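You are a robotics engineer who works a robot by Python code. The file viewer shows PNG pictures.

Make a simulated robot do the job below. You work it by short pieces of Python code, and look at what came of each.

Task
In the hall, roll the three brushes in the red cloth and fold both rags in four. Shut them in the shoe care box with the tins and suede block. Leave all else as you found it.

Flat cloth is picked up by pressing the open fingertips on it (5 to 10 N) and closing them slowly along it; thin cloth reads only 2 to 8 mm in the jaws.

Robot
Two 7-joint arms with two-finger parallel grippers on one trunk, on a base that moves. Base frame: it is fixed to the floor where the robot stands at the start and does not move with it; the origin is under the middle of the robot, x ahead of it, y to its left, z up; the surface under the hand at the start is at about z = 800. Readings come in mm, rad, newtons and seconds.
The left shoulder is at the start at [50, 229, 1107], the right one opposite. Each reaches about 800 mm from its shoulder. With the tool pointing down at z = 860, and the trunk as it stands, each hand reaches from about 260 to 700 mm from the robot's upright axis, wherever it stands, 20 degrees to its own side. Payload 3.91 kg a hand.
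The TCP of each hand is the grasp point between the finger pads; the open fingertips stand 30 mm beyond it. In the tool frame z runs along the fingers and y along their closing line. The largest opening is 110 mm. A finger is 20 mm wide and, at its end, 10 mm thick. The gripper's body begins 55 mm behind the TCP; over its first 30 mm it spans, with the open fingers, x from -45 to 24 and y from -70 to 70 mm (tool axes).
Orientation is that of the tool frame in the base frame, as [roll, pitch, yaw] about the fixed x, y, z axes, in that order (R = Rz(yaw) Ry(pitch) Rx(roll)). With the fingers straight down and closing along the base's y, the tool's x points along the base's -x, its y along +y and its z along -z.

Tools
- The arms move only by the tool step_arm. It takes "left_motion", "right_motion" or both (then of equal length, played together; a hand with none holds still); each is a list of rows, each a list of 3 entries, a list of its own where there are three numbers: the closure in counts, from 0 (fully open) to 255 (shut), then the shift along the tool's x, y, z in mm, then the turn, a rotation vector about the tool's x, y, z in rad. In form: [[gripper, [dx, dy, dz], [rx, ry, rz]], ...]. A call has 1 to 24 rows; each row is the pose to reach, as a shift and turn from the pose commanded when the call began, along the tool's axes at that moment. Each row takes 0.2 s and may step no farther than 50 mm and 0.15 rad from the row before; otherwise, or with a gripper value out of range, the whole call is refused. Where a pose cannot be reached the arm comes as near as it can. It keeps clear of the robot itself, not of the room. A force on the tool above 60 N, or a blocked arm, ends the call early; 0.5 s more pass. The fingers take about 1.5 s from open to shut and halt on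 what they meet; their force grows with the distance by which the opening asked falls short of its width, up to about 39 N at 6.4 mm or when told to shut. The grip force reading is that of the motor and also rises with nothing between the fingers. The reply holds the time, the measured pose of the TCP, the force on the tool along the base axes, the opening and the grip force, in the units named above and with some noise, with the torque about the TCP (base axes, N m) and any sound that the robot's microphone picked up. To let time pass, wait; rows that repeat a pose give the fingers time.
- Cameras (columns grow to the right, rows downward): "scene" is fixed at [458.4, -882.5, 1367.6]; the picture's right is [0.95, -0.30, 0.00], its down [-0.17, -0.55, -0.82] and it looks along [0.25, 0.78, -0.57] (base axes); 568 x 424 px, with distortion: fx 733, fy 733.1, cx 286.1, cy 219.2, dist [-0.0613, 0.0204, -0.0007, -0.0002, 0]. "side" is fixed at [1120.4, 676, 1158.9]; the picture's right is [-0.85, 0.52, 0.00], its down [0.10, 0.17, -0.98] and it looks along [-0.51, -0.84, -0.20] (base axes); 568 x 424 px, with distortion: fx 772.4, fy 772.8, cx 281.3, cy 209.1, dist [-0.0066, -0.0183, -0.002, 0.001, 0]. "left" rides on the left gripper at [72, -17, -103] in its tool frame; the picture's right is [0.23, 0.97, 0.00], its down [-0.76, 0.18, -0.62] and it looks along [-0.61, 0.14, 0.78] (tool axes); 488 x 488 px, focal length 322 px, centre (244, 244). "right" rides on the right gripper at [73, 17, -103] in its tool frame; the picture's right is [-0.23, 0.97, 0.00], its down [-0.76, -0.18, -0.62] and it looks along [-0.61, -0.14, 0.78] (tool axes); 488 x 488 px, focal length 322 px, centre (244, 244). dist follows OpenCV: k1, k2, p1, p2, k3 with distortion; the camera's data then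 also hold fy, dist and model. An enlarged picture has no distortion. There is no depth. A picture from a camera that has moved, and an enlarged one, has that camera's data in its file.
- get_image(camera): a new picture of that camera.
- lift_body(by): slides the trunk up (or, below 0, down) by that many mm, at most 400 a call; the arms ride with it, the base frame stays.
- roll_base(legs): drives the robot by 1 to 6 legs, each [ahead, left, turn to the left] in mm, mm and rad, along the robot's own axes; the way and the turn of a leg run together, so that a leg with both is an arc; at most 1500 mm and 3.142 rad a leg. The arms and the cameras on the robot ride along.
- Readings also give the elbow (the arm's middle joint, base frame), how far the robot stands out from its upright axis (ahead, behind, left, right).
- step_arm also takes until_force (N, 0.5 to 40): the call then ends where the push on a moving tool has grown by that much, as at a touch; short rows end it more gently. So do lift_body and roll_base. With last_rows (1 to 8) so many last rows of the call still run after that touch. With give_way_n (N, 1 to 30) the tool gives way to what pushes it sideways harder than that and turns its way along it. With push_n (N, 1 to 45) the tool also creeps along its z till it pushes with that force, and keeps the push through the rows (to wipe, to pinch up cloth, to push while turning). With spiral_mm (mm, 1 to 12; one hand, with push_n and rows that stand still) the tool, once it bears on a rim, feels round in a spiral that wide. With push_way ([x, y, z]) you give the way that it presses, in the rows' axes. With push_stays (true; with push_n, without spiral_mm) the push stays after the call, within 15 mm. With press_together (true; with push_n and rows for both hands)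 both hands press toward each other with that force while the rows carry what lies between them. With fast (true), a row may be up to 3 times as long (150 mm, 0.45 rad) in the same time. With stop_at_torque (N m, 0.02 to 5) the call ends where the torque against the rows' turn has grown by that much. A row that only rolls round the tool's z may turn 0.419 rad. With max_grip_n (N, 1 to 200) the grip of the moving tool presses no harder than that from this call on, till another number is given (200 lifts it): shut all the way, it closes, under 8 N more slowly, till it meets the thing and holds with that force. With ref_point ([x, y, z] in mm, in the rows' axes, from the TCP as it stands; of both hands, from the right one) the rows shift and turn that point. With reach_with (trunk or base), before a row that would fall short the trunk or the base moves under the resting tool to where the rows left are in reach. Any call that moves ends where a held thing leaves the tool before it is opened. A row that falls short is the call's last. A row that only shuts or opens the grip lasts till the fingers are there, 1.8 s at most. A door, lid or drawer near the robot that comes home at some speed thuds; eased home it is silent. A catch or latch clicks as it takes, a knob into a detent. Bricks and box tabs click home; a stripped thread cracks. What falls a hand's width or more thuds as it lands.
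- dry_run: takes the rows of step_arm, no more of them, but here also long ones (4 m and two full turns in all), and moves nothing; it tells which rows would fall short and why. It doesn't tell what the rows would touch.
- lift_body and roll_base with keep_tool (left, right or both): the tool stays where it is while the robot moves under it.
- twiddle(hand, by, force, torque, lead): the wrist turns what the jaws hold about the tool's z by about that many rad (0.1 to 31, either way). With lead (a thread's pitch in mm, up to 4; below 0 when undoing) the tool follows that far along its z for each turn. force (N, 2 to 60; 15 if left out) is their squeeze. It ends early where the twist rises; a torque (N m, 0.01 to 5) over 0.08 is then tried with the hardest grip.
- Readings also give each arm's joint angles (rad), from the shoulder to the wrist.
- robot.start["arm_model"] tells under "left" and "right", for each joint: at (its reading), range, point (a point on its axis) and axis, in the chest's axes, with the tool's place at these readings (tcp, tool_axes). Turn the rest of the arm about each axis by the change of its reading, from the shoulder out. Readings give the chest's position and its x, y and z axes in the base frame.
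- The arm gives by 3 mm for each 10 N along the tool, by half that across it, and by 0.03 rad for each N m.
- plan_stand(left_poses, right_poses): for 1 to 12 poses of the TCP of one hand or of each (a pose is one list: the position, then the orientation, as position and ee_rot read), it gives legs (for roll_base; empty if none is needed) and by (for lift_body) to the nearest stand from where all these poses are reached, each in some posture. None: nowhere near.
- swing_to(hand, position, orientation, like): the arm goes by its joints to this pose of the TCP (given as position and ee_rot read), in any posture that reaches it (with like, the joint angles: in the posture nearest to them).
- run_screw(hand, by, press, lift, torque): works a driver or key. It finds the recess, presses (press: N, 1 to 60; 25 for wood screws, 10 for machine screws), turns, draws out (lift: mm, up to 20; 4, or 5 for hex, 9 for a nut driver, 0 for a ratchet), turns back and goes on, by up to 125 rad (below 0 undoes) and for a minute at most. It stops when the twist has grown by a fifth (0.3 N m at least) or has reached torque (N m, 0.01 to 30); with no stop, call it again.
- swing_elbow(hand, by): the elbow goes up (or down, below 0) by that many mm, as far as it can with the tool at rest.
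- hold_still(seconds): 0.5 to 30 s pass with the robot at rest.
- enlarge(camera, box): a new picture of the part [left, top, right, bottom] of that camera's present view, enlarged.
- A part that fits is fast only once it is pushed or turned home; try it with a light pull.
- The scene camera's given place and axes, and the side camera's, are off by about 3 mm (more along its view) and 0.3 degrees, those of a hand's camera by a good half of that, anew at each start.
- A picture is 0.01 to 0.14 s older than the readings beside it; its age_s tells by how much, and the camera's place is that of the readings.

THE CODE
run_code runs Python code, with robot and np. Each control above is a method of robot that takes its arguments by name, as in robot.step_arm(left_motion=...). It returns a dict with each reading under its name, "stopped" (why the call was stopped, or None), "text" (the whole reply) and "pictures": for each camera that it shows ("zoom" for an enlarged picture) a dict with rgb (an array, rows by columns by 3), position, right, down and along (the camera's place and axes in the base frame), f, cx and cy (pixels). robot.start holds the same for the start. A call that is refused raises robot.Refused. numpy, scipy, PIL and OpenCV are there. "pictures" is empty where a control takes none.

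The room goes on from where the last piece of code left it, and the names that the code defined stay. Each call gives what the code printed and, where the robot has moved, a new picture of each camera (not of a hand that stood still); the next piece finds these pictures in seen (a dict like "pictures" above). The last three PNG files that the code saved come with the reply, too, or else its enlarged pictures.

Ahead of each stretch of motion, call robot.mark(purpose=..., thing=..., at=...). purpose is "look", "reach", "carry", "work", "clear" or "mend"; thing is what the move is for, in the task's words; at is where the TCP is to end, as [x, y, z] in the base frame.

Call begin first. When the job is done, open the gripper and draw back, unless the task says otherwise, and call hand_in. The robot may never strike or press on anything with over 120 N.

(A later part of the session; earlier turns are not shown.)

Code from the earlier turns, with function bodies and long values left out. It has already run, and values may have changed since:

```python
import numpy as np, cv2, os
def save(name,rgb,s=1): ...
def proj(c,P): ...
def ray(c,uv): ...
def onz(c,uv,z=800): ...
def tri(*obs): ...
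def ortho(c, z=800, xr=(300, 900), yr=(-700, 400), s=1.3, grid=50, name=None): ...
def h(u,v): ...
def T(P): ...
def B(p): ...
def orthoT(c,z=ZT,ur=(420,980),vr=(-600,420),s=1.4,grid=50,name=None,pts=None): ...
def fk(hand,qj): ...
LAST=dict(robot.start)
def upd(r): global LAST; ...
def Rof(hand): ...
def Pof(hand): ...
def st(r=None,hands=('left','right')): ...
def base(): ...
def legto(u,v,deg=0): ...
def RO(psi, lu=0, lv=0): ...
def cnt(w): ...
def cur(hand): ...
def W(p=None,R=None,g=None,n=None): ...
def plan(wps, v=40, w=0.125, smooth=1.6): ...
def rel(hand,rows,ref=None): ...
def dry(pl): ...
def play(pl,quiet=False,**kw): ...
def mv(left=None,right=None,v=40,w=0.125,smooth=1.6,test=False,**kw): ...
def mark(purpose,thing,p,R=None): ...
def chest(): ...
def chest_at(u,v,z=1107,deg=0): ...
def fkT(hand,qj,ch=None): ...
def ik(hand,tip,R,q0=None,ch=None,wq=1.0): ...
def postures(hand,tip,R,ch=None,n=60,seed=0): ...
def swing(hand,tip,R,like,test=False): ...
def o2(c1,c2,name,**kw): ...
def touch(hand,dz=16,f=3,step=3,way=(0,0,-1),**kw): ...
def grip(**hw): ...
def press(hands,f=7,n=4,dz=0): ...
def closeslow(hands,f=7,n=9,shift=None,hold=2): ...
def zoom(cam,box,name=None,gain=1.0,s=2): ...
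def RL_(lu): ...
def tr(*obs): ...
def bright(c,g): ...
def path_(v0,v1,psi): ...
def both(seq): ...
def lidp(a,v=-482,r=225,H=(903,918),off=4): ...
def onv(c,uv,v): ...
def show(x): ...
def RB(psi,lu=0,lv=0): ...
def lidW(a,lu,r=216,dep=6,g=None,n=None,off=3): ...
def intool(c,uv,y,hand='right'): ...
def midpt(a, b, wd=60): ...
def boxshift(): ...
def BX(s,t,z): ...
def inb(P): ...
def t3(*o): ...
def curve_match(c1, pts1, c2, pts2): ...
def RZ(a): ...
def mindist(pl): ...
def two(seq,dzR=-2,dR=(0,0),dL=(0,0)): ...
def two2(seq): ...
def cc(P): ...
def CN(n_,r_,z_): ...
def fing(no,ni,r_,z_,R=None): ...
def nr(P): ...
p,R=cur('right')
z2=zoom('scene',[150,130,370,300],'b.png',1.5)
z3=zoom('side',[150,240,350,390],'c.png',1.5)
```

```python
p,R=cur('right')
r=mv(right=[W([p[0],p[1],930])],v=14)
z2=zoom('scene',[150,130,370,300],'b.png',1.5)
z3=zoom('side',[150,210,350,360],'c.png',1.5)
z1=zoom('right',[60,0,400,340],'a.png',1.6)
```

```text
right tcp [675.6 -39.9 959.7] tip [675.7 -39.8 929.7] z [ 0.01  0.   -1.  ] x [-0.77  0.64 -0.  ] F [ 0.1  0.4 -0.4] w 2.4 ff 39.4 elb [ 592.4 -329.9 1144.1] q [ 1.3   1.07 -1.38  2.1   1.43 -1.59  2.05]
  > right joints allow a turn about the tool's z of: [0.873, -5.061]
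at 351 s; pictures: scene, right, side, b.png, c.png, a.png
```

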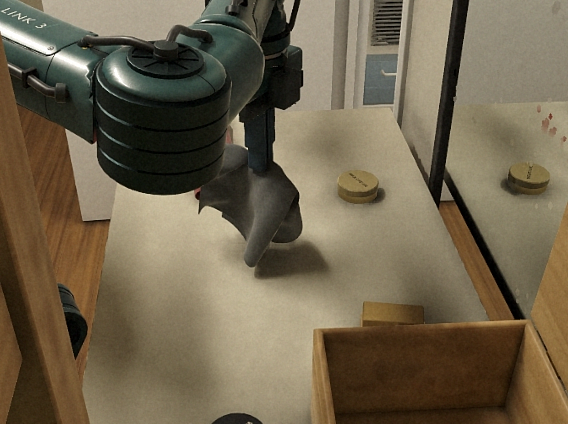

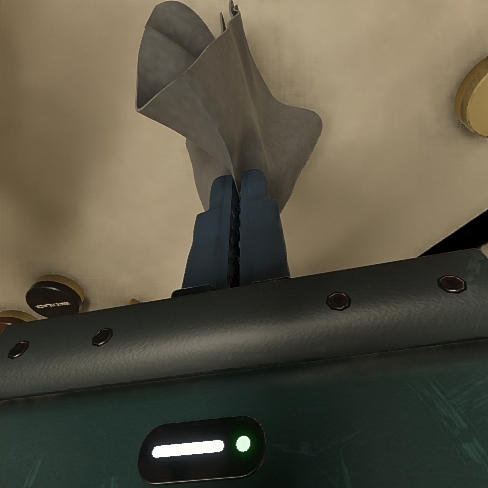

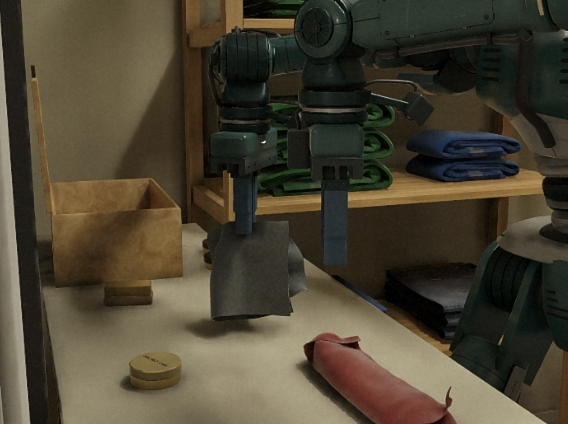

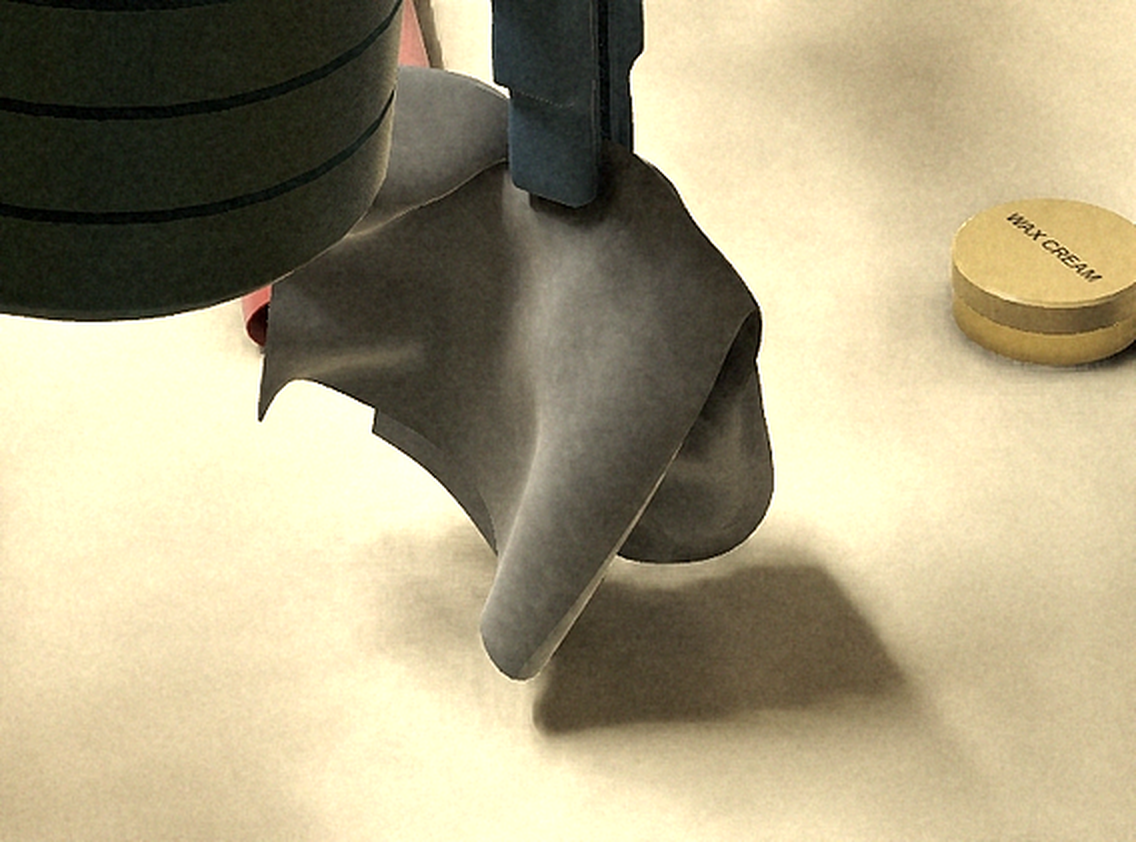

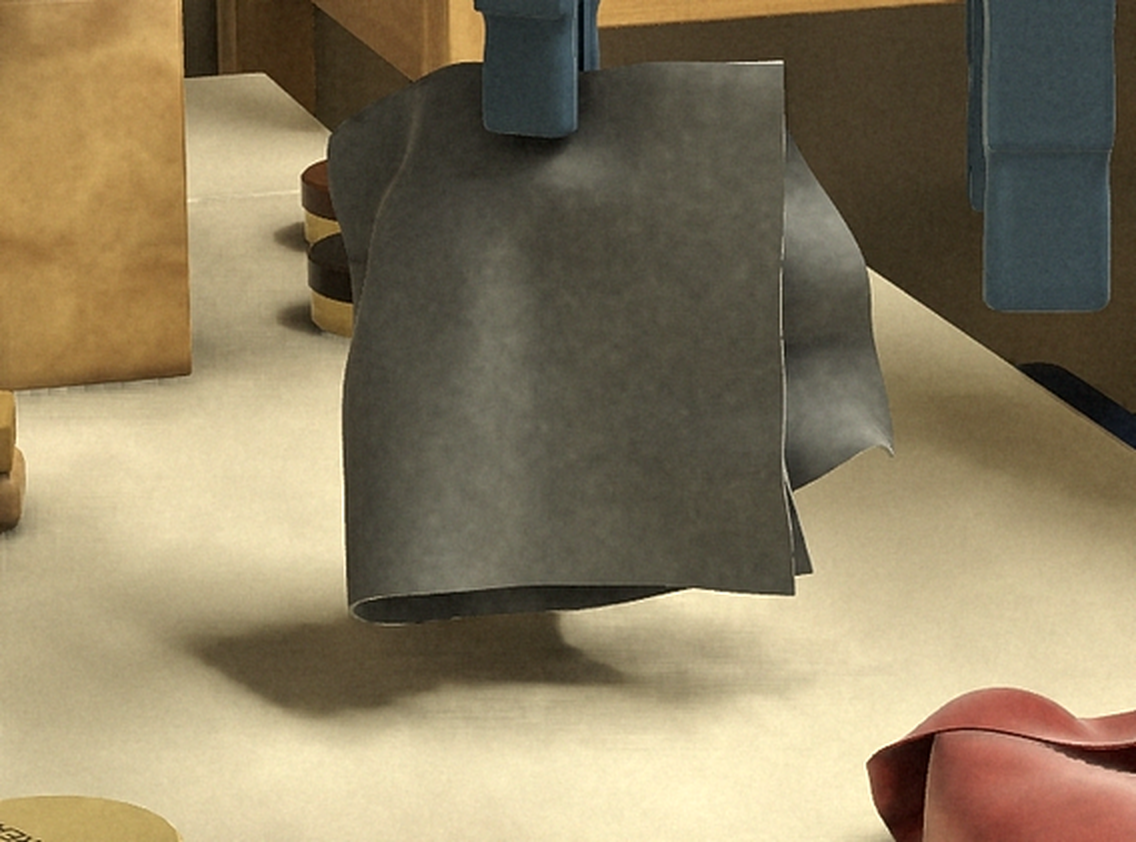

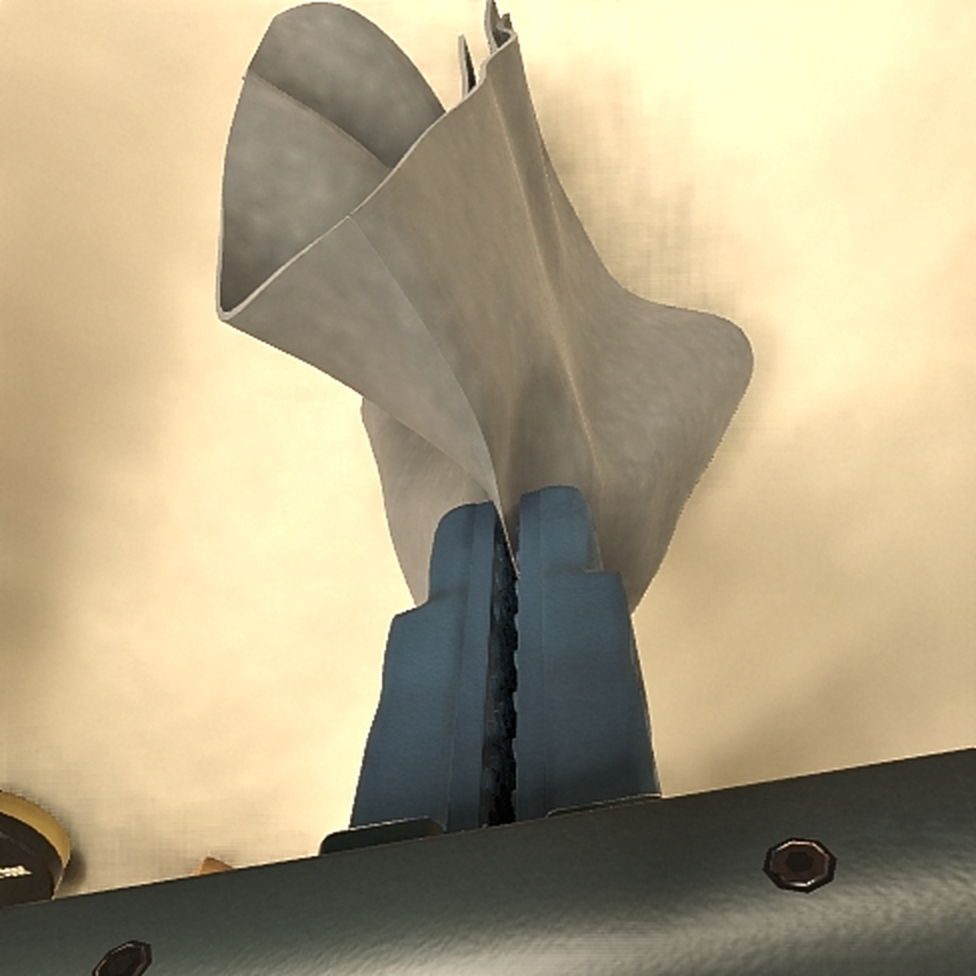

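```python
wc=[W([700,-110,1010],RO(150,4)),W([745,-250,1045],RO(165,8)),W(BX(-14,-20,1045),RB(180,6)),W(BX(-11,-80,1040),RB(180,4))]
pl=plan(dict(right=wc),v=30)
dry(pl)
q=np.array(LAST['right_joint angles'])
for p,R,g in pl['right'][::2]:
    q,e,el=ik('right',p,R,q,wq=0.3); _,_,pts=fkT('right',q); print(p.round(),q.round(2),round(e,1),pts[3].round(),pts[5].round())
```

```text
20 rows; dry: every row is in reach
[678. -46. 937.] [ 1.31  1.09 -1.37  2.1   1.44 -1.6   2.02] 0.0 [ 589. -334. 1148.] [ 676.  -47. 1157.]
[690. -82. 978.] [ 1.38  1.2  -1.31  2.12  1.51 -1.67  1.84] 0.0 [ 568. -359. 1166.] [ 681.  -82. 1198.]
[ 705. -125. 1013.] [ 1.44  1.31 -1.26  2.09  1.56 -1.71  1.61] 0.0 [ 542. -383. 1179.] [ 688. -125. 1233.]
[ 723. -181. 1028.] [ 1.45  1.44 -1.24  2.03  1.57 -1.71  1.31] 0.0 [ 510. -405. 1185.] [ 700. -180. 1246.]
[ 740. -236. 1041.] [ 1.47  1.54 -1.22  1.93  1.56 -1.7   1.02] 0.0 [ 483. -419. 1189.] [ 711. -236. 1259.]
[ 753. -294. 1045.] [ 1.47  1.61 -1.22  1.8   1.56 -1.69  0.75] 0.0 [ 464. -427. 1191.] [ 724. -294. 1263.]
[ 763. -353. 1045.] [ 1.46  1.64 -1.23  1.63  1.55 -1.69  0.49] 0.0 [ 454. -430. 1192.] [ 736. -353. 1263.]
[ 773. -412. 1045.] [ 1.46  1.63 -1.22  1.42  1.52 -1.7   0.23] 0.0 [ 456. -430. 1192.] [ 748. -412. 1264.]
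[ 783. -471. 1045.] [ 1.48  1.58 -1.2   1.16  1.46 -1.72 -0.04] 0.0 [ 472. -424. 1191.] [ 760. -470. 1263.]
[ 784. -527. 1041.] [ 1.53  1.48 -1.19  0.83  1.35 -1.75 -0.29] 0.0 [ 499. -411. 1191.] [ 768. -526. 1260.]
at 351 s; pictures: scene, side
```

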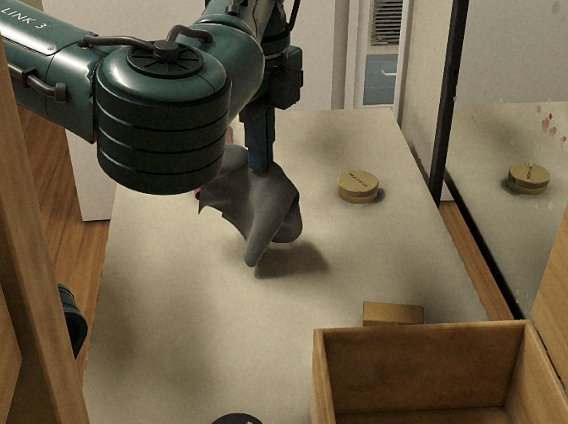

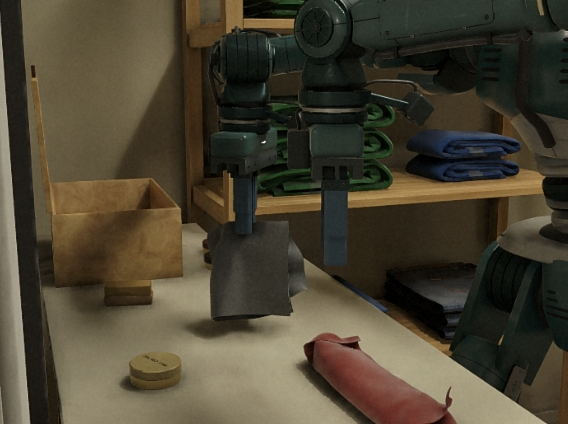

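```python
wc=[W([695,-100,1010],RO(148,2)),W([745,-250,1048],RO(165,4)),W(BX(-12,-20,1048),RB(180,3)),W(BX(-11,-78,1040),RB(180,1))]
mark('carry','grey rag',BX(-11,-10,828))
pl=plan(dict(right=wc),v=24,smooth=3)
dry(pl)
r=play(pl)
z2=zoom('scene',[250,150,568,424],'b.png',1.5)
z3=zoom('side',[0,60,250,260],'c.png',1.5)
save('a.png',np.clip(r['pictures']['right']['rgb']*1.5,0,255).astype(np.uint8),2) if 'right' in r['pictures'] else zoom('right',[0,0,488,488],'a.png',1.5)
```

```text
27 rows; dry: every row is in reach
right tcp [ 782.4 -534.  1071.5] tip [ 783.  -534.  1041.5] z [ 0.02 -0.   -1.  ] x [-1.    0.05 -0.02] F [-0.   0.7 -0.4] w 2.2 ff 39.2 elb [ 519.2 -398.9 1192.8] q [ 1.6   1.4  -1.21  0.69  1.27 -1.8  -0.36]
  > right joints allow a turn about the tool's z of: [3.316, -2.618]
at 358 s; pictures: scene, right, side, b.png, c.png, a.png
```

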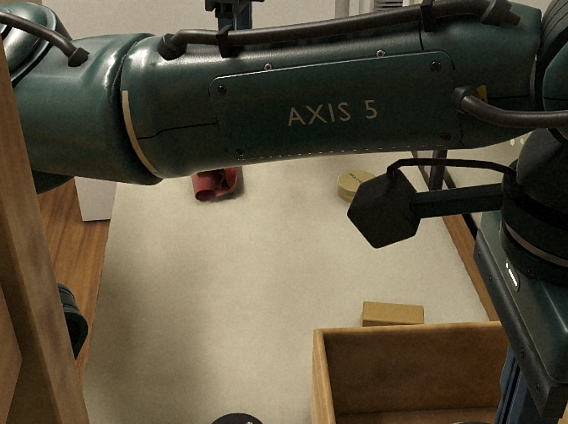

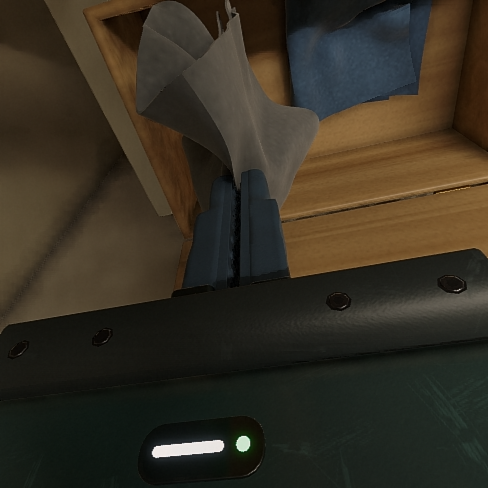

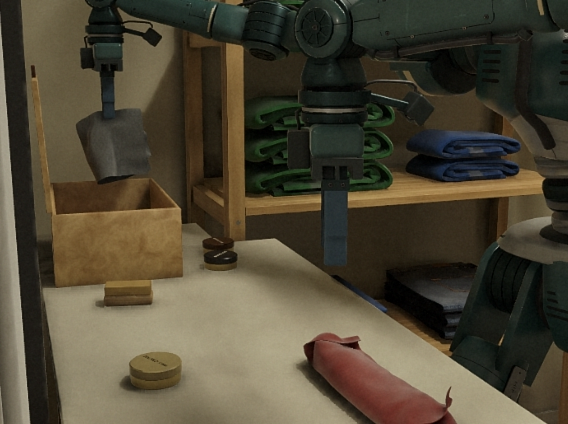

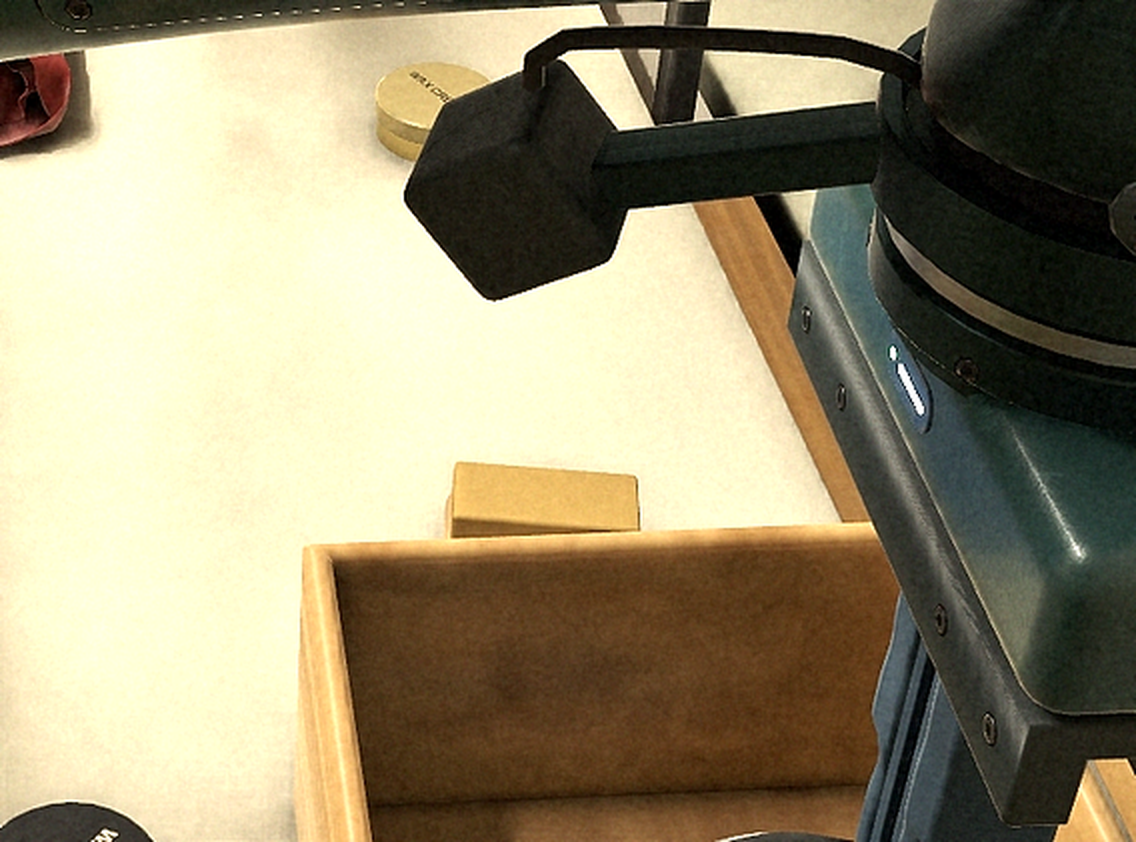

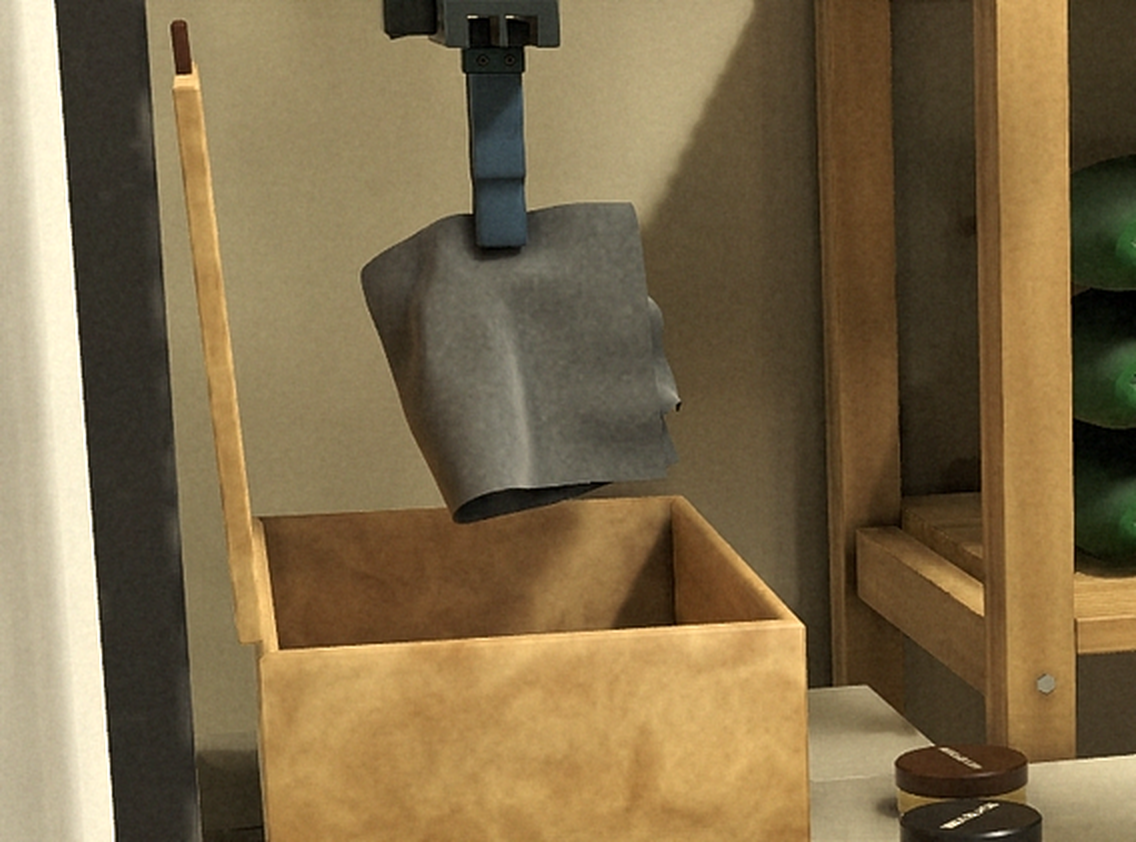

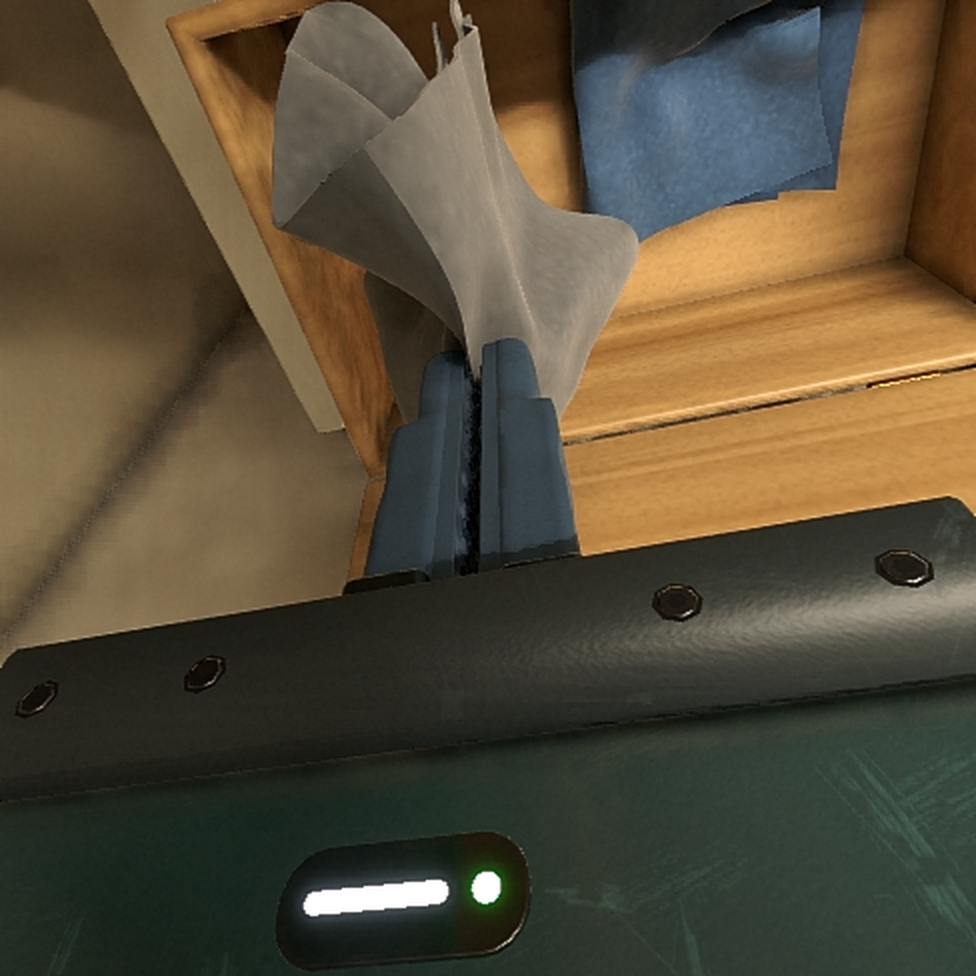

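```python
zr=zoom('right',[0,0,488,488])
tip=cur('right')[0]; print('tip',inb(tip))
for name,a,b in [('Lcrease',(632,240),(460,520)),('ridge front',(275,228),(633,204)),('ruck corner',(288,50),(679,403)),('openL',(462,25),(662,478))]:
    P,e=t3((zr,h(*a)),(z3,h(*b))); print(name,inb(P),e)
for a in [(572,70),(587,210),(643,238),(835,188),(862,0),(820,8),(832,162)]:
    print(a,inb(T(onz(zr,h(*a),814))))
for a in [(205,42),(383,480),(905,258)]:
    print(a,inb(T(onz(zr,h(*a),918 if a[0]<900 else 809))))
```

```text
tip [ -12.7  -77.6 1041.5]
Lcrease [  7.4 -26.4 932.6] [4.5 4.5]
ridge front [ -68.  -100.6 1061.3] [6. 6.]
ruck corner [ -87.1 -113.2  969.4] [5.6 5.6]
openL [-76.4 -69.4 941.9] [2.1 2.1]
(572, 70) [-38.4 -29.6 814. ]
(587, 210) [ 25.8 -31.5 814. ]
(643, 238) [ 47.6  -3.7 814. ]
(835, 188) [ 45.4  96.  814. ]
(862, 0) [-34.3  99.8 814. ]
(820, 8) [-35.6  81.9 814. ]
(832, 162) [ 31.9  93.3 814. ]
(205, 42) [ -88.3 -153.2  918. ]
(383, 480) [  98.7 -158.2  918. ]
(905, 258) [ 95.6 140.5 809. ]
at 358 s; pictures: 566_zoom.png
```

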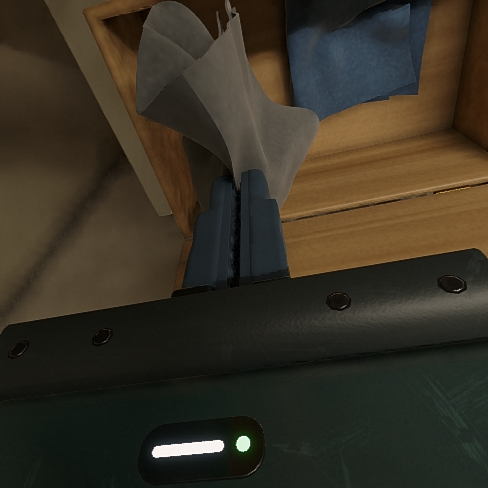

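```python
mark('work','grey rag',BX(-6,-15,828))
wc=[W(BX(0,-88,1010),RB(180,0,0)),W(BX(0,-104,950),RB(180,0,-3)),W(BX(0,-112,920),RB(180,0,-5)),W(BX(-1,-85,913),RB(180,0,-9)),W(BX(-3,-40,906),RB(180,0,-15)),W(BX(-5,0,884),RB(180,0,-20))]
pl=plan(dict(right=wc),v=13,smooth=1.4)
dry(pl)
q=np.array(LAST['right_joint angles'])
for p,R,g in pl['right'][::3]:
    q,e,el=ik('right',p,R,q,wq=0.3); _,_,pts=fkT('right',q); print(inb(p),q.round(2),round(e,1),pts[3].round(),pts[5].round())
```

```text
22 rows; dry: every row is in reach
[ -11.1  -78.9 1037.5] [ 1.6   1.39 -1.21  0.66  1.27 -1.79 -0.38] 0.0 [ 522. -397. 1193.] [ 781. -535. 1258.]
[-2.0000e-01 -8.9300e+01  1.0051e+03] [ 1.56  1.3  -1.23  0.45  1.26 -1.71 -0.48] 0.0 [ 547. -379. 1189.] [ 795. -545. 1225.]
[  0.  -98.9 969. ] [ 1.44  1.3  -1.23  0.43  1.33 -1.61 -0.49] 0.0 [ 547. -379. 1176.] [ 795. -548. 1189.]
[  -0.  -108.5  932.9] [ 1.32  1.28 -1.23  0.39  1.39 -1.51 -0.51] 0.0 [ 550. -376. 1163.] [ 795. -550. 1152.]
[-8.000e-01 -9.040e+01  9.144e+02] [ 1.2   1.39 -1.27  0.71  1.44 -1.43 -0.28] 0.0 [ 521. -397. 1161.] [ 796. -516. 1132.]
[ -2.3 -56.  908.5] [ 1.16  1.45 -1.31  1.    1.38 -1.41 -0.05] 0.0 [ 504. -407. 1166.] [ 796. -464. 1123.]
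[ -3.8 -23.4 896.9] [ 1.14  1.46 -1.33  1.17  1.3  -1.41  0.14] 0.0 [ 502. -409. 1165.] [ 797. -416. 1107.]
[ -5.  -0. 884.] [ 1.12  1.44 -1.35  1.26  1.24 -1.41  0.26] 0.0 [ 506. -406. 1161.] [ 797. -382. 1091.]
at 358 s; pictures: scene, side
```

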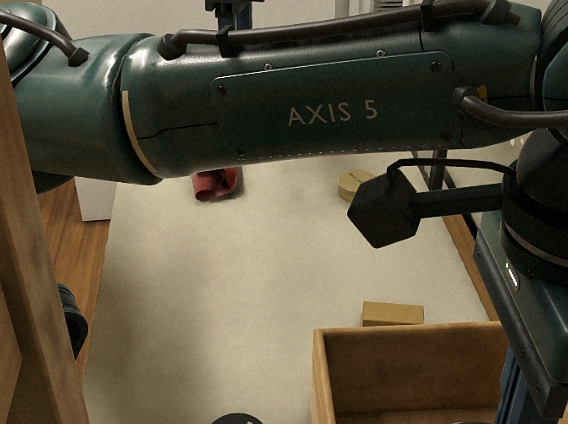

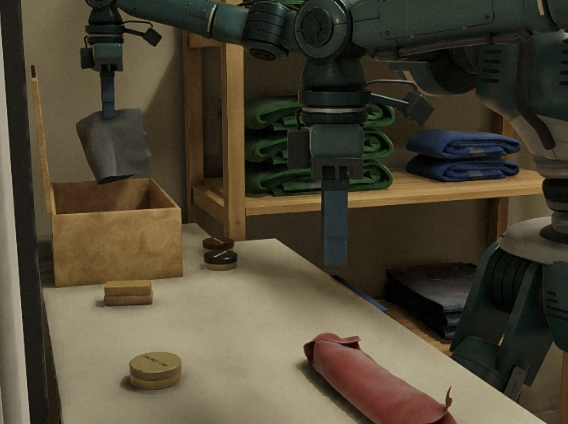

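```python
pl=plan(dict(right=wc[:5]),v=13,smooth=1.4)
r=play(pl)
zr=zoom('right',[0,0,488,488],'a.png',1.7)
print(inb(cur('right')[0]))
```

```text
right tcp [ 794.8 -490.1  935.1] tip [ 794.3 -497.8  906.1] z [-0.02 -0.26 -0.97] x [-1.    0.04  0.  ] F [ 0.4 -0.3 -0.3] w 2.2 ff 38.9 elb [ 501.8 -408.6 1164. ] q [ 1.07  1.46 -1.22  1.08  1.33 -1.43  0.04]
  > right joints allow a turn about the tool's z of: [2.967, -2.967]
[ -2.9 -41.  906.1]
at 363 s; pictures: scene, right, side, a.png
```

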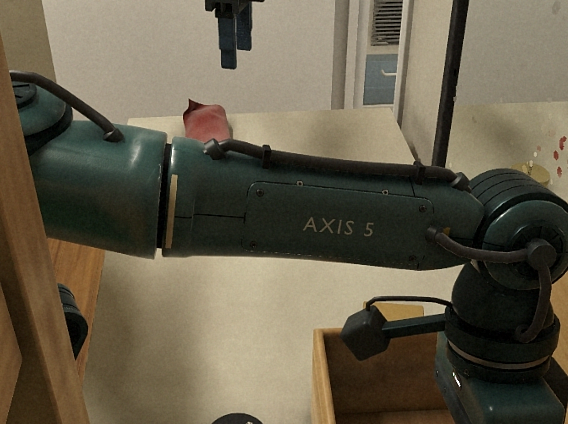

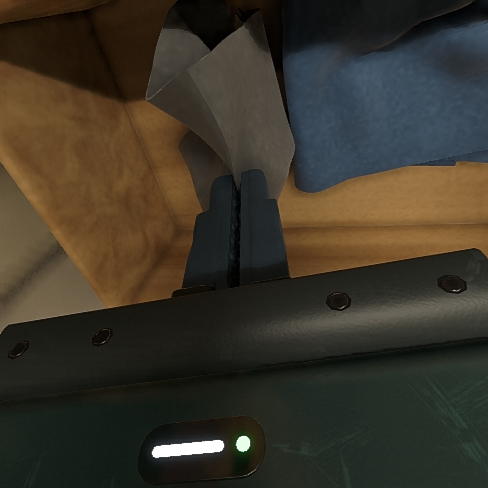

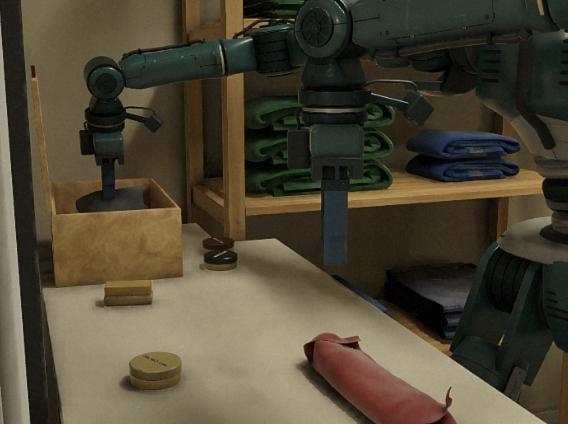

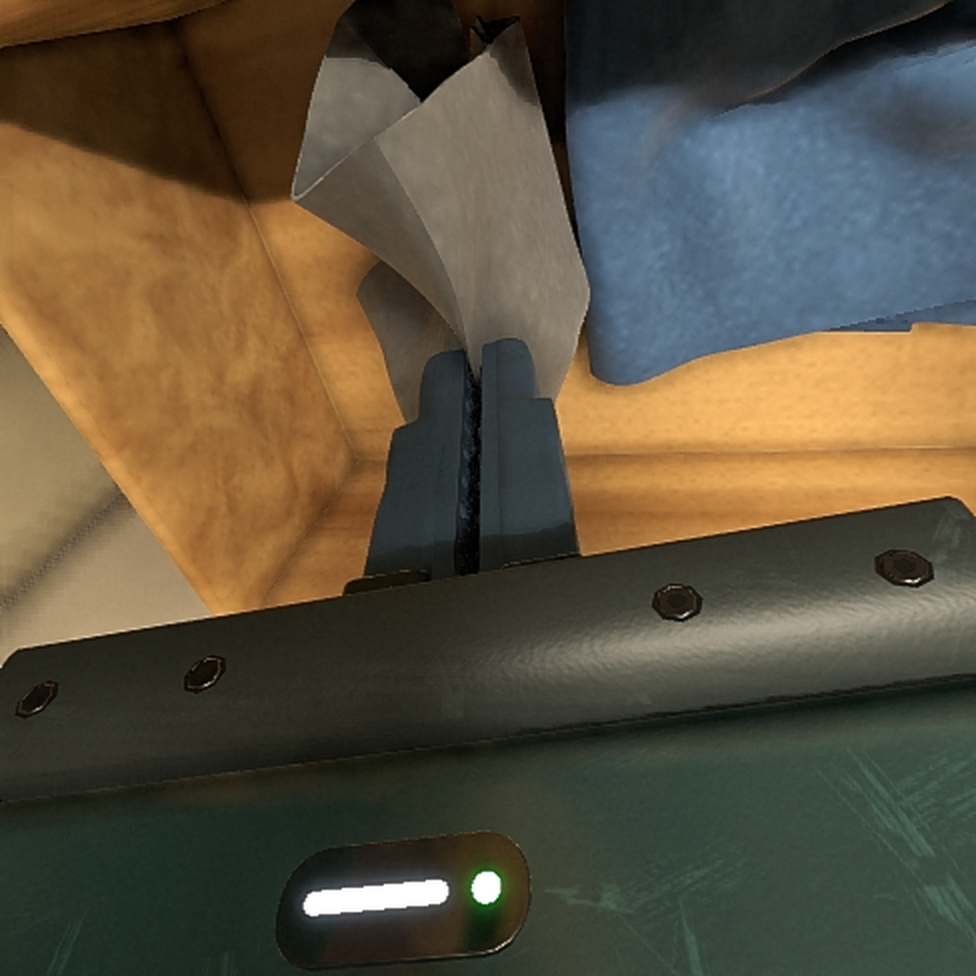

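```python
for a in [(590,290),(490,25),(360,290),(572,150),(600,378),(357,458),(185,50)]:
    print(a,inb(T(onz(zr,h(*a),812))))
wc=[W(BX(-4,-8,899),RB(180,0,-20)),W(BX(-6,22,880),RB(180,0,-22))]
r=mv(right=wc,v=11,smooth=1.2)
zr=zoom('right',[0,0,488,488],'a.png',1.7)
print(inb(cur('right')[0]))
```

```text
(590, 290) [ 16.2 -31.8 812. ]
(490, 25) [-65.5 -49.8 812. ]
(360, 290) [   5.5 -120.5  812. ]
(572, 150) [-29.4 -31.5 812. ]
(600, 378) [ 51.9 -32.7 812. ]
(357, 458) [  86.7 -154.4  812. ]
(185, 50) [ -80.4 -151.5  812. ]
right tcp [ 794.3 -423.4  907.4] tip [ 793.7 -434.8  879.7] z [-0.02 -0.38 -0.92] x [-1.    0.04  0.  ] F [ 0.2  0.  -0.3] w 2.2 ff 38.6 elb [ 509.9 -402.8 1153.9] q [ 1.02  1.42 -1.25  1.33  1.17 -1.46  0.36]
  > right joints allow a turn about the tool's z of: [2.618, -3.316]
[ -6.2  21.9 879.7]
at 365 s; pictures: scene, right, side, a.png
```

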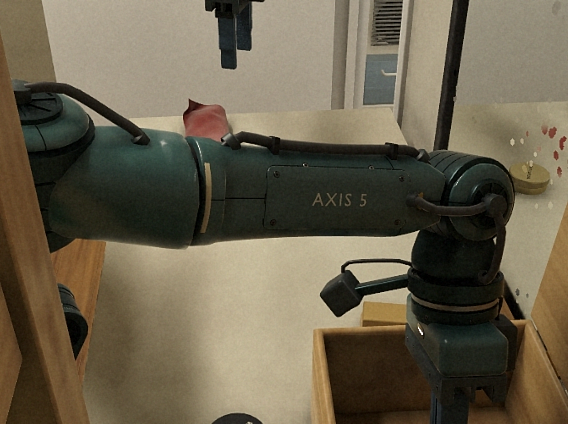

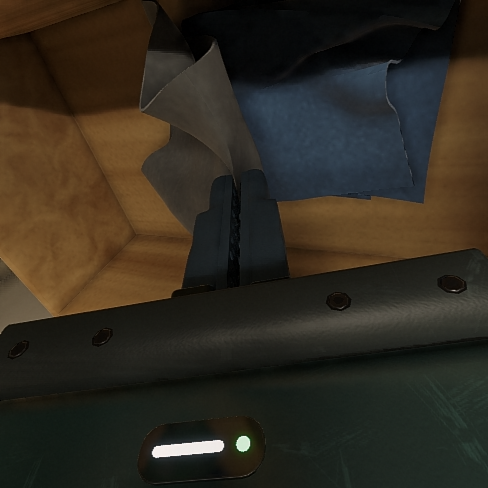

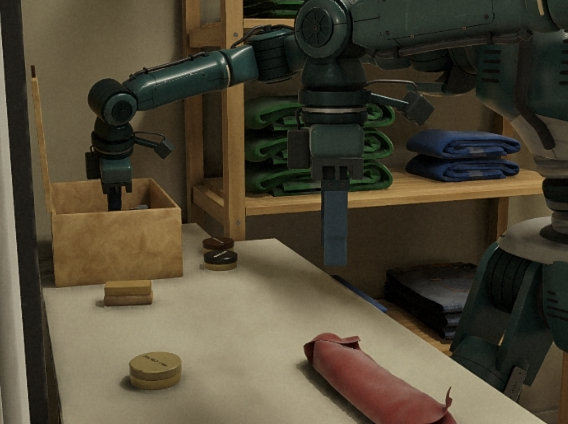

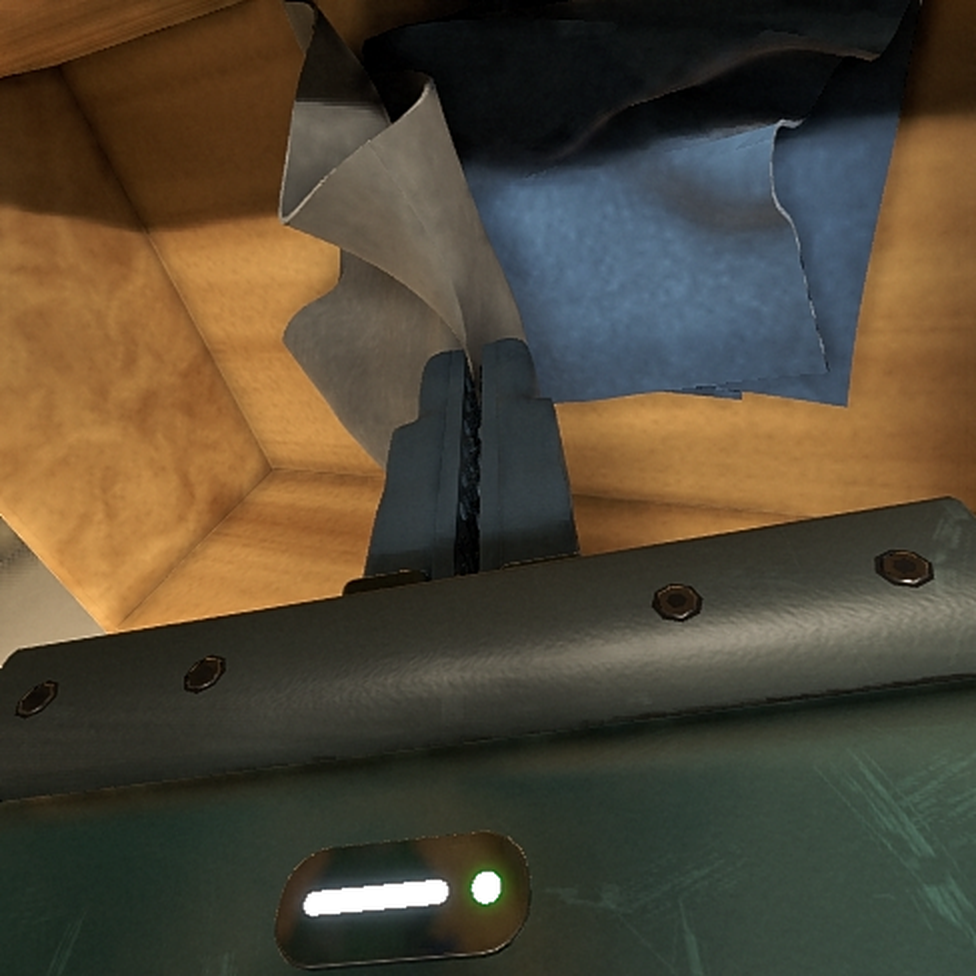

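```python
zz=zoom('right',[100,0,300,200])
g=(255*(zz['rgb']/255.)**0.5).astype(np.uint8); save('a.png',np.clip(g*1.3,0,255).astype(np.uint8),2)
for a in [(285,335),(335,285),(290,5),(315,10),(272,468),(62,65),(848,405),(365,45)]:
    print(a,inb(T(onz(zr,h(*a),814))))
```

```text
(285, 335) [ 11.4 -99.3 814. ]
(335, 285) [ -7.3 -65.5 814. ]
(290, 5) [-85.7 -44.4 814. ]
(315, 10) [-83.1 -37.  814. ]
(272, 468) [  83.2 -147.   814. ]
(62, 65) [ -89.1 -141.5  814. ]
(848, 405) [ 40.5 101.1 814. ]
(365, 45) [-72.8 -24.9 814. ]
at 365 s; pictures: a.png
```

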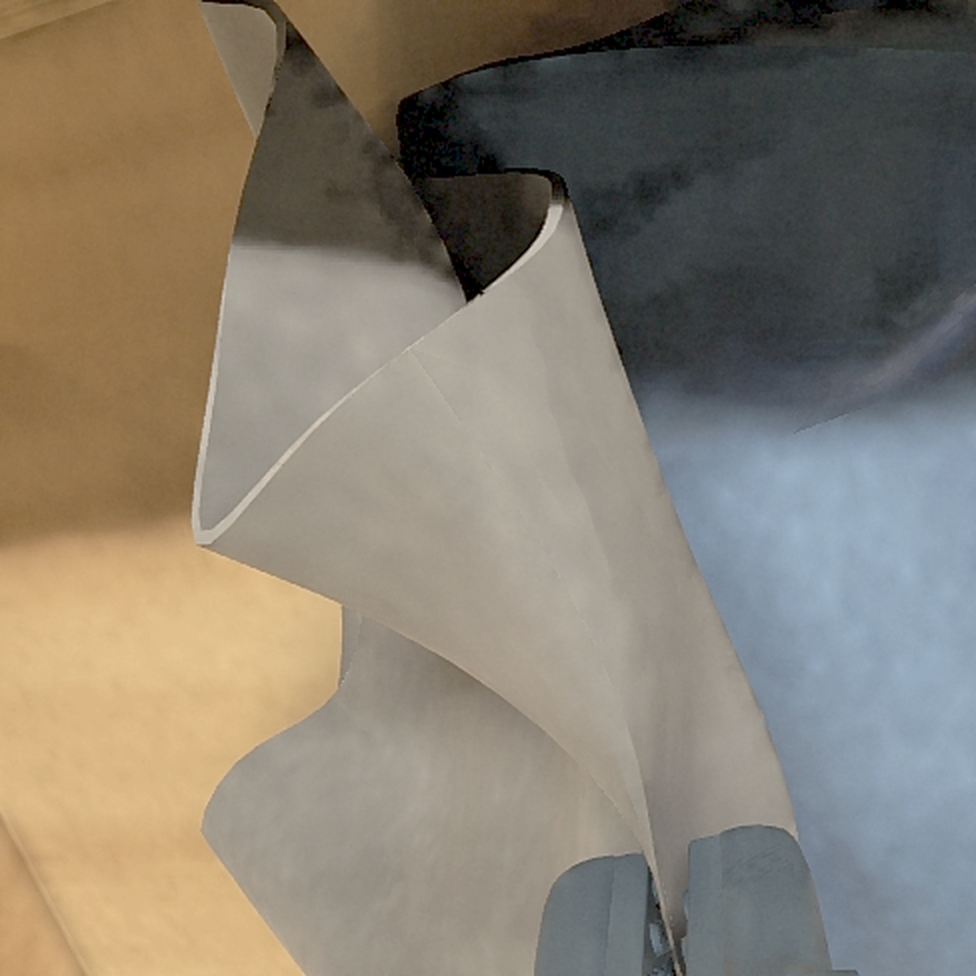

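```python
wc=[W(BX(-6,27,862),RB(180,0,-22)),W(BX(-5,18,846),RB(180,0,-20))]
r=mv(right=wc,v=9,smooth=1.2)
def gam(box,name,cam='right',g=0.55,k=1.25):
    zz=zoom(cam,box); save(name,np.clip(255*(zz['rgb']/255.)**g*k,0,255).astype(np.uint8),2); return zz
zr=gam([0,0,488,488],'a.png')
print(inb(cur('right')[0]))
```

```text
right tcp [ 795.5 -428.3  874.1] tip [ 795.3 -438.4  845.9] z [-0.01 -0.34 -0.94] x [-1.    0.04 -0.01] F [0.2 0.4 0. ] w 2.2 ff 39.3 elb [ 513.3 -400.1 1146.1] q [ 0.96  1.39 -1.26  1.26  1.22 -1.34  0.33]
  > right joints allow a turn about the tool's z of: [2.618, -3.316]
[ -4.5  18.4 845.9]
at 366 s; pictures: scene, right, side, a.png
```

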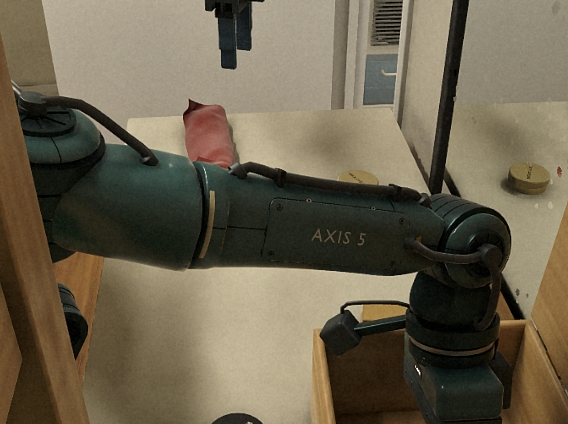

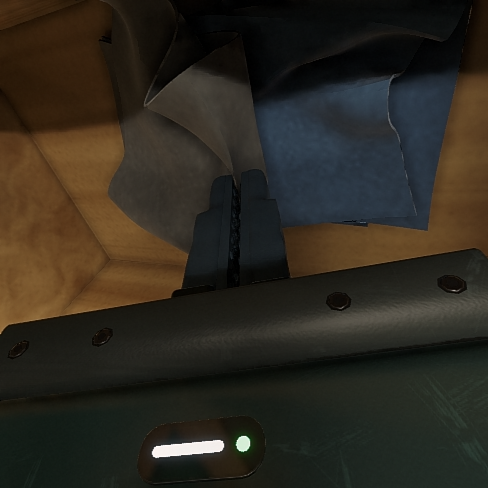

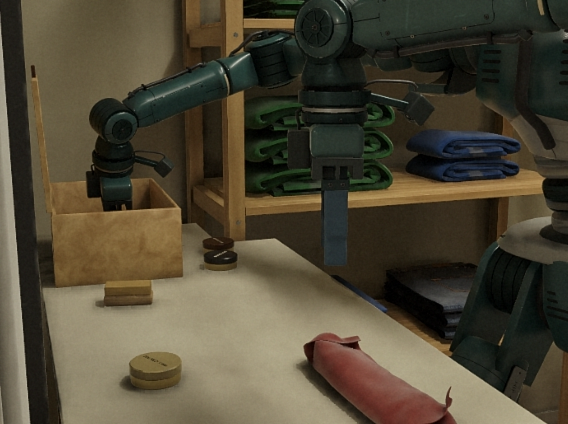

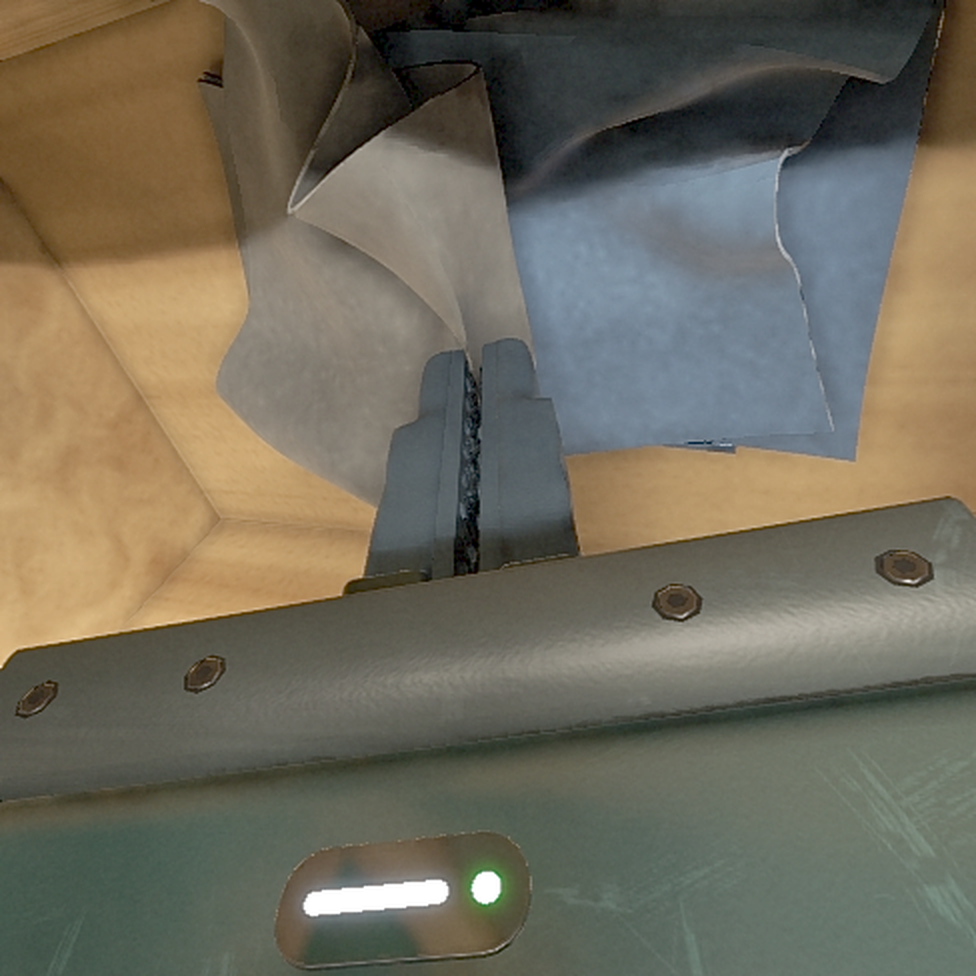

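```python
for a in [(218,385),(248,300),(200,78),(222,85),(205,2),(218,518),(855,460),(375,35)]:
    print(a,inb(T(onz(zr,h(*a),814))))
zz=gam([70,0,270,200],'a.png',g=0.5,k=1.4)
```

```text
(218, 385) [  12.4 -102.   814. ]
(248, 300) [-17.7 -70.1 814. ]
(200, 78) [-74.2 -51.7 814. ]
(222, 85) [-71.8 -46.2 814. ]
(205, 2) [-87.3 -41.2 814. ]
(218, 518) [  81.7 -147.   814. ]
(855, 460) [ 39.6 100.3 814. ]
(375, 35) [-73.2  -1.7 814. ]
at 366 s; pictures: a.png
```

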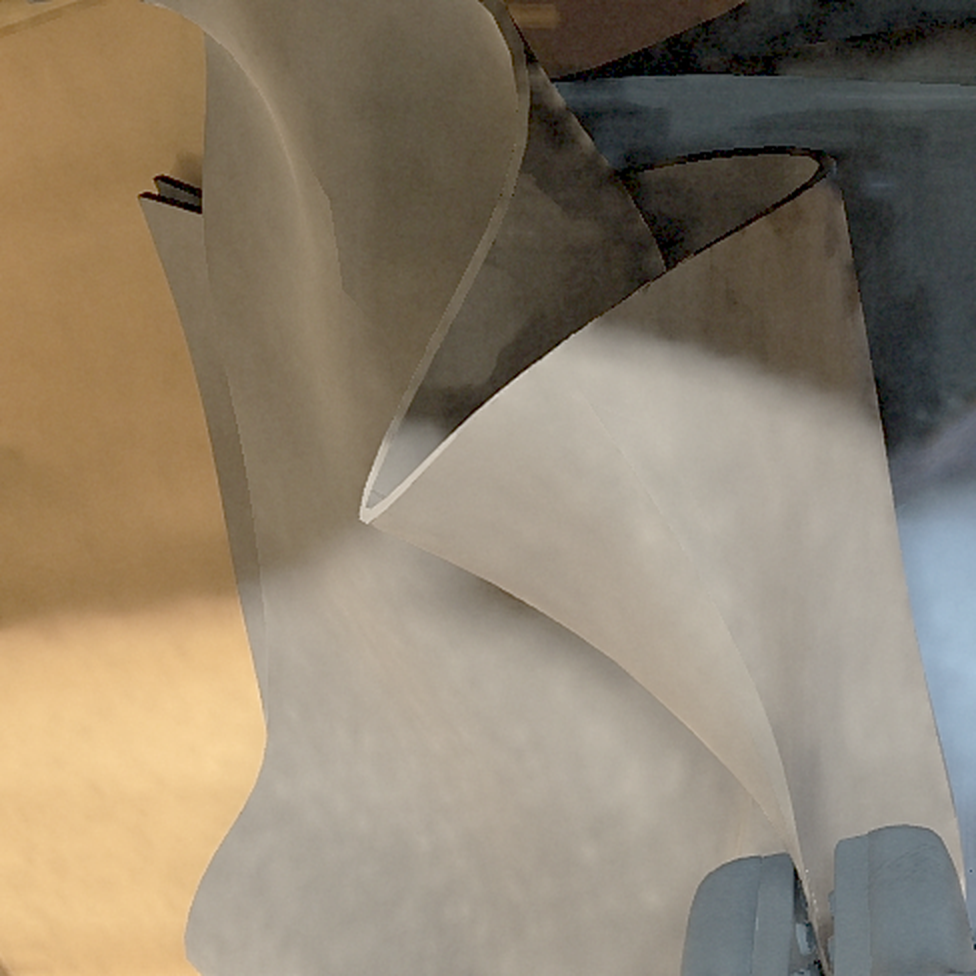

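```python
mark('work','grey rag',BX(1,52,836))
wc=[W(BX(-1,40,842),RB(180,0,-14)),W(BX(1,54,836),RB(180,0,-8))]
r=mv(right=wc,v=9,smooth=1.2,until_force=4)
zr=gam([0,0,488,488],'a.png',g=0.5,k=1.3)
print(inb(cur('right')[0]))
```

```text
right tcp [ 802.  -399.1  865.7] tip [ 801.8 -403.2  836. ] z [-0.01 -0.14 -0.99] x [-1.    0.04 -0.  ] F [ 0.  -0.2 -0.2] w 2.2 ff 39.0 elb [ 517.7 -396.8 1146. ] q [ 0.99  1.38 -1.29  1.2   1.43 -1.29  0.24]
  > right joints allow a turn about the tool's z of: [2.618, -3.142]
[5.00e-01 5.38e+01 8.36e+02]
at 369 s; pictures: scene, right, side, a.png
```

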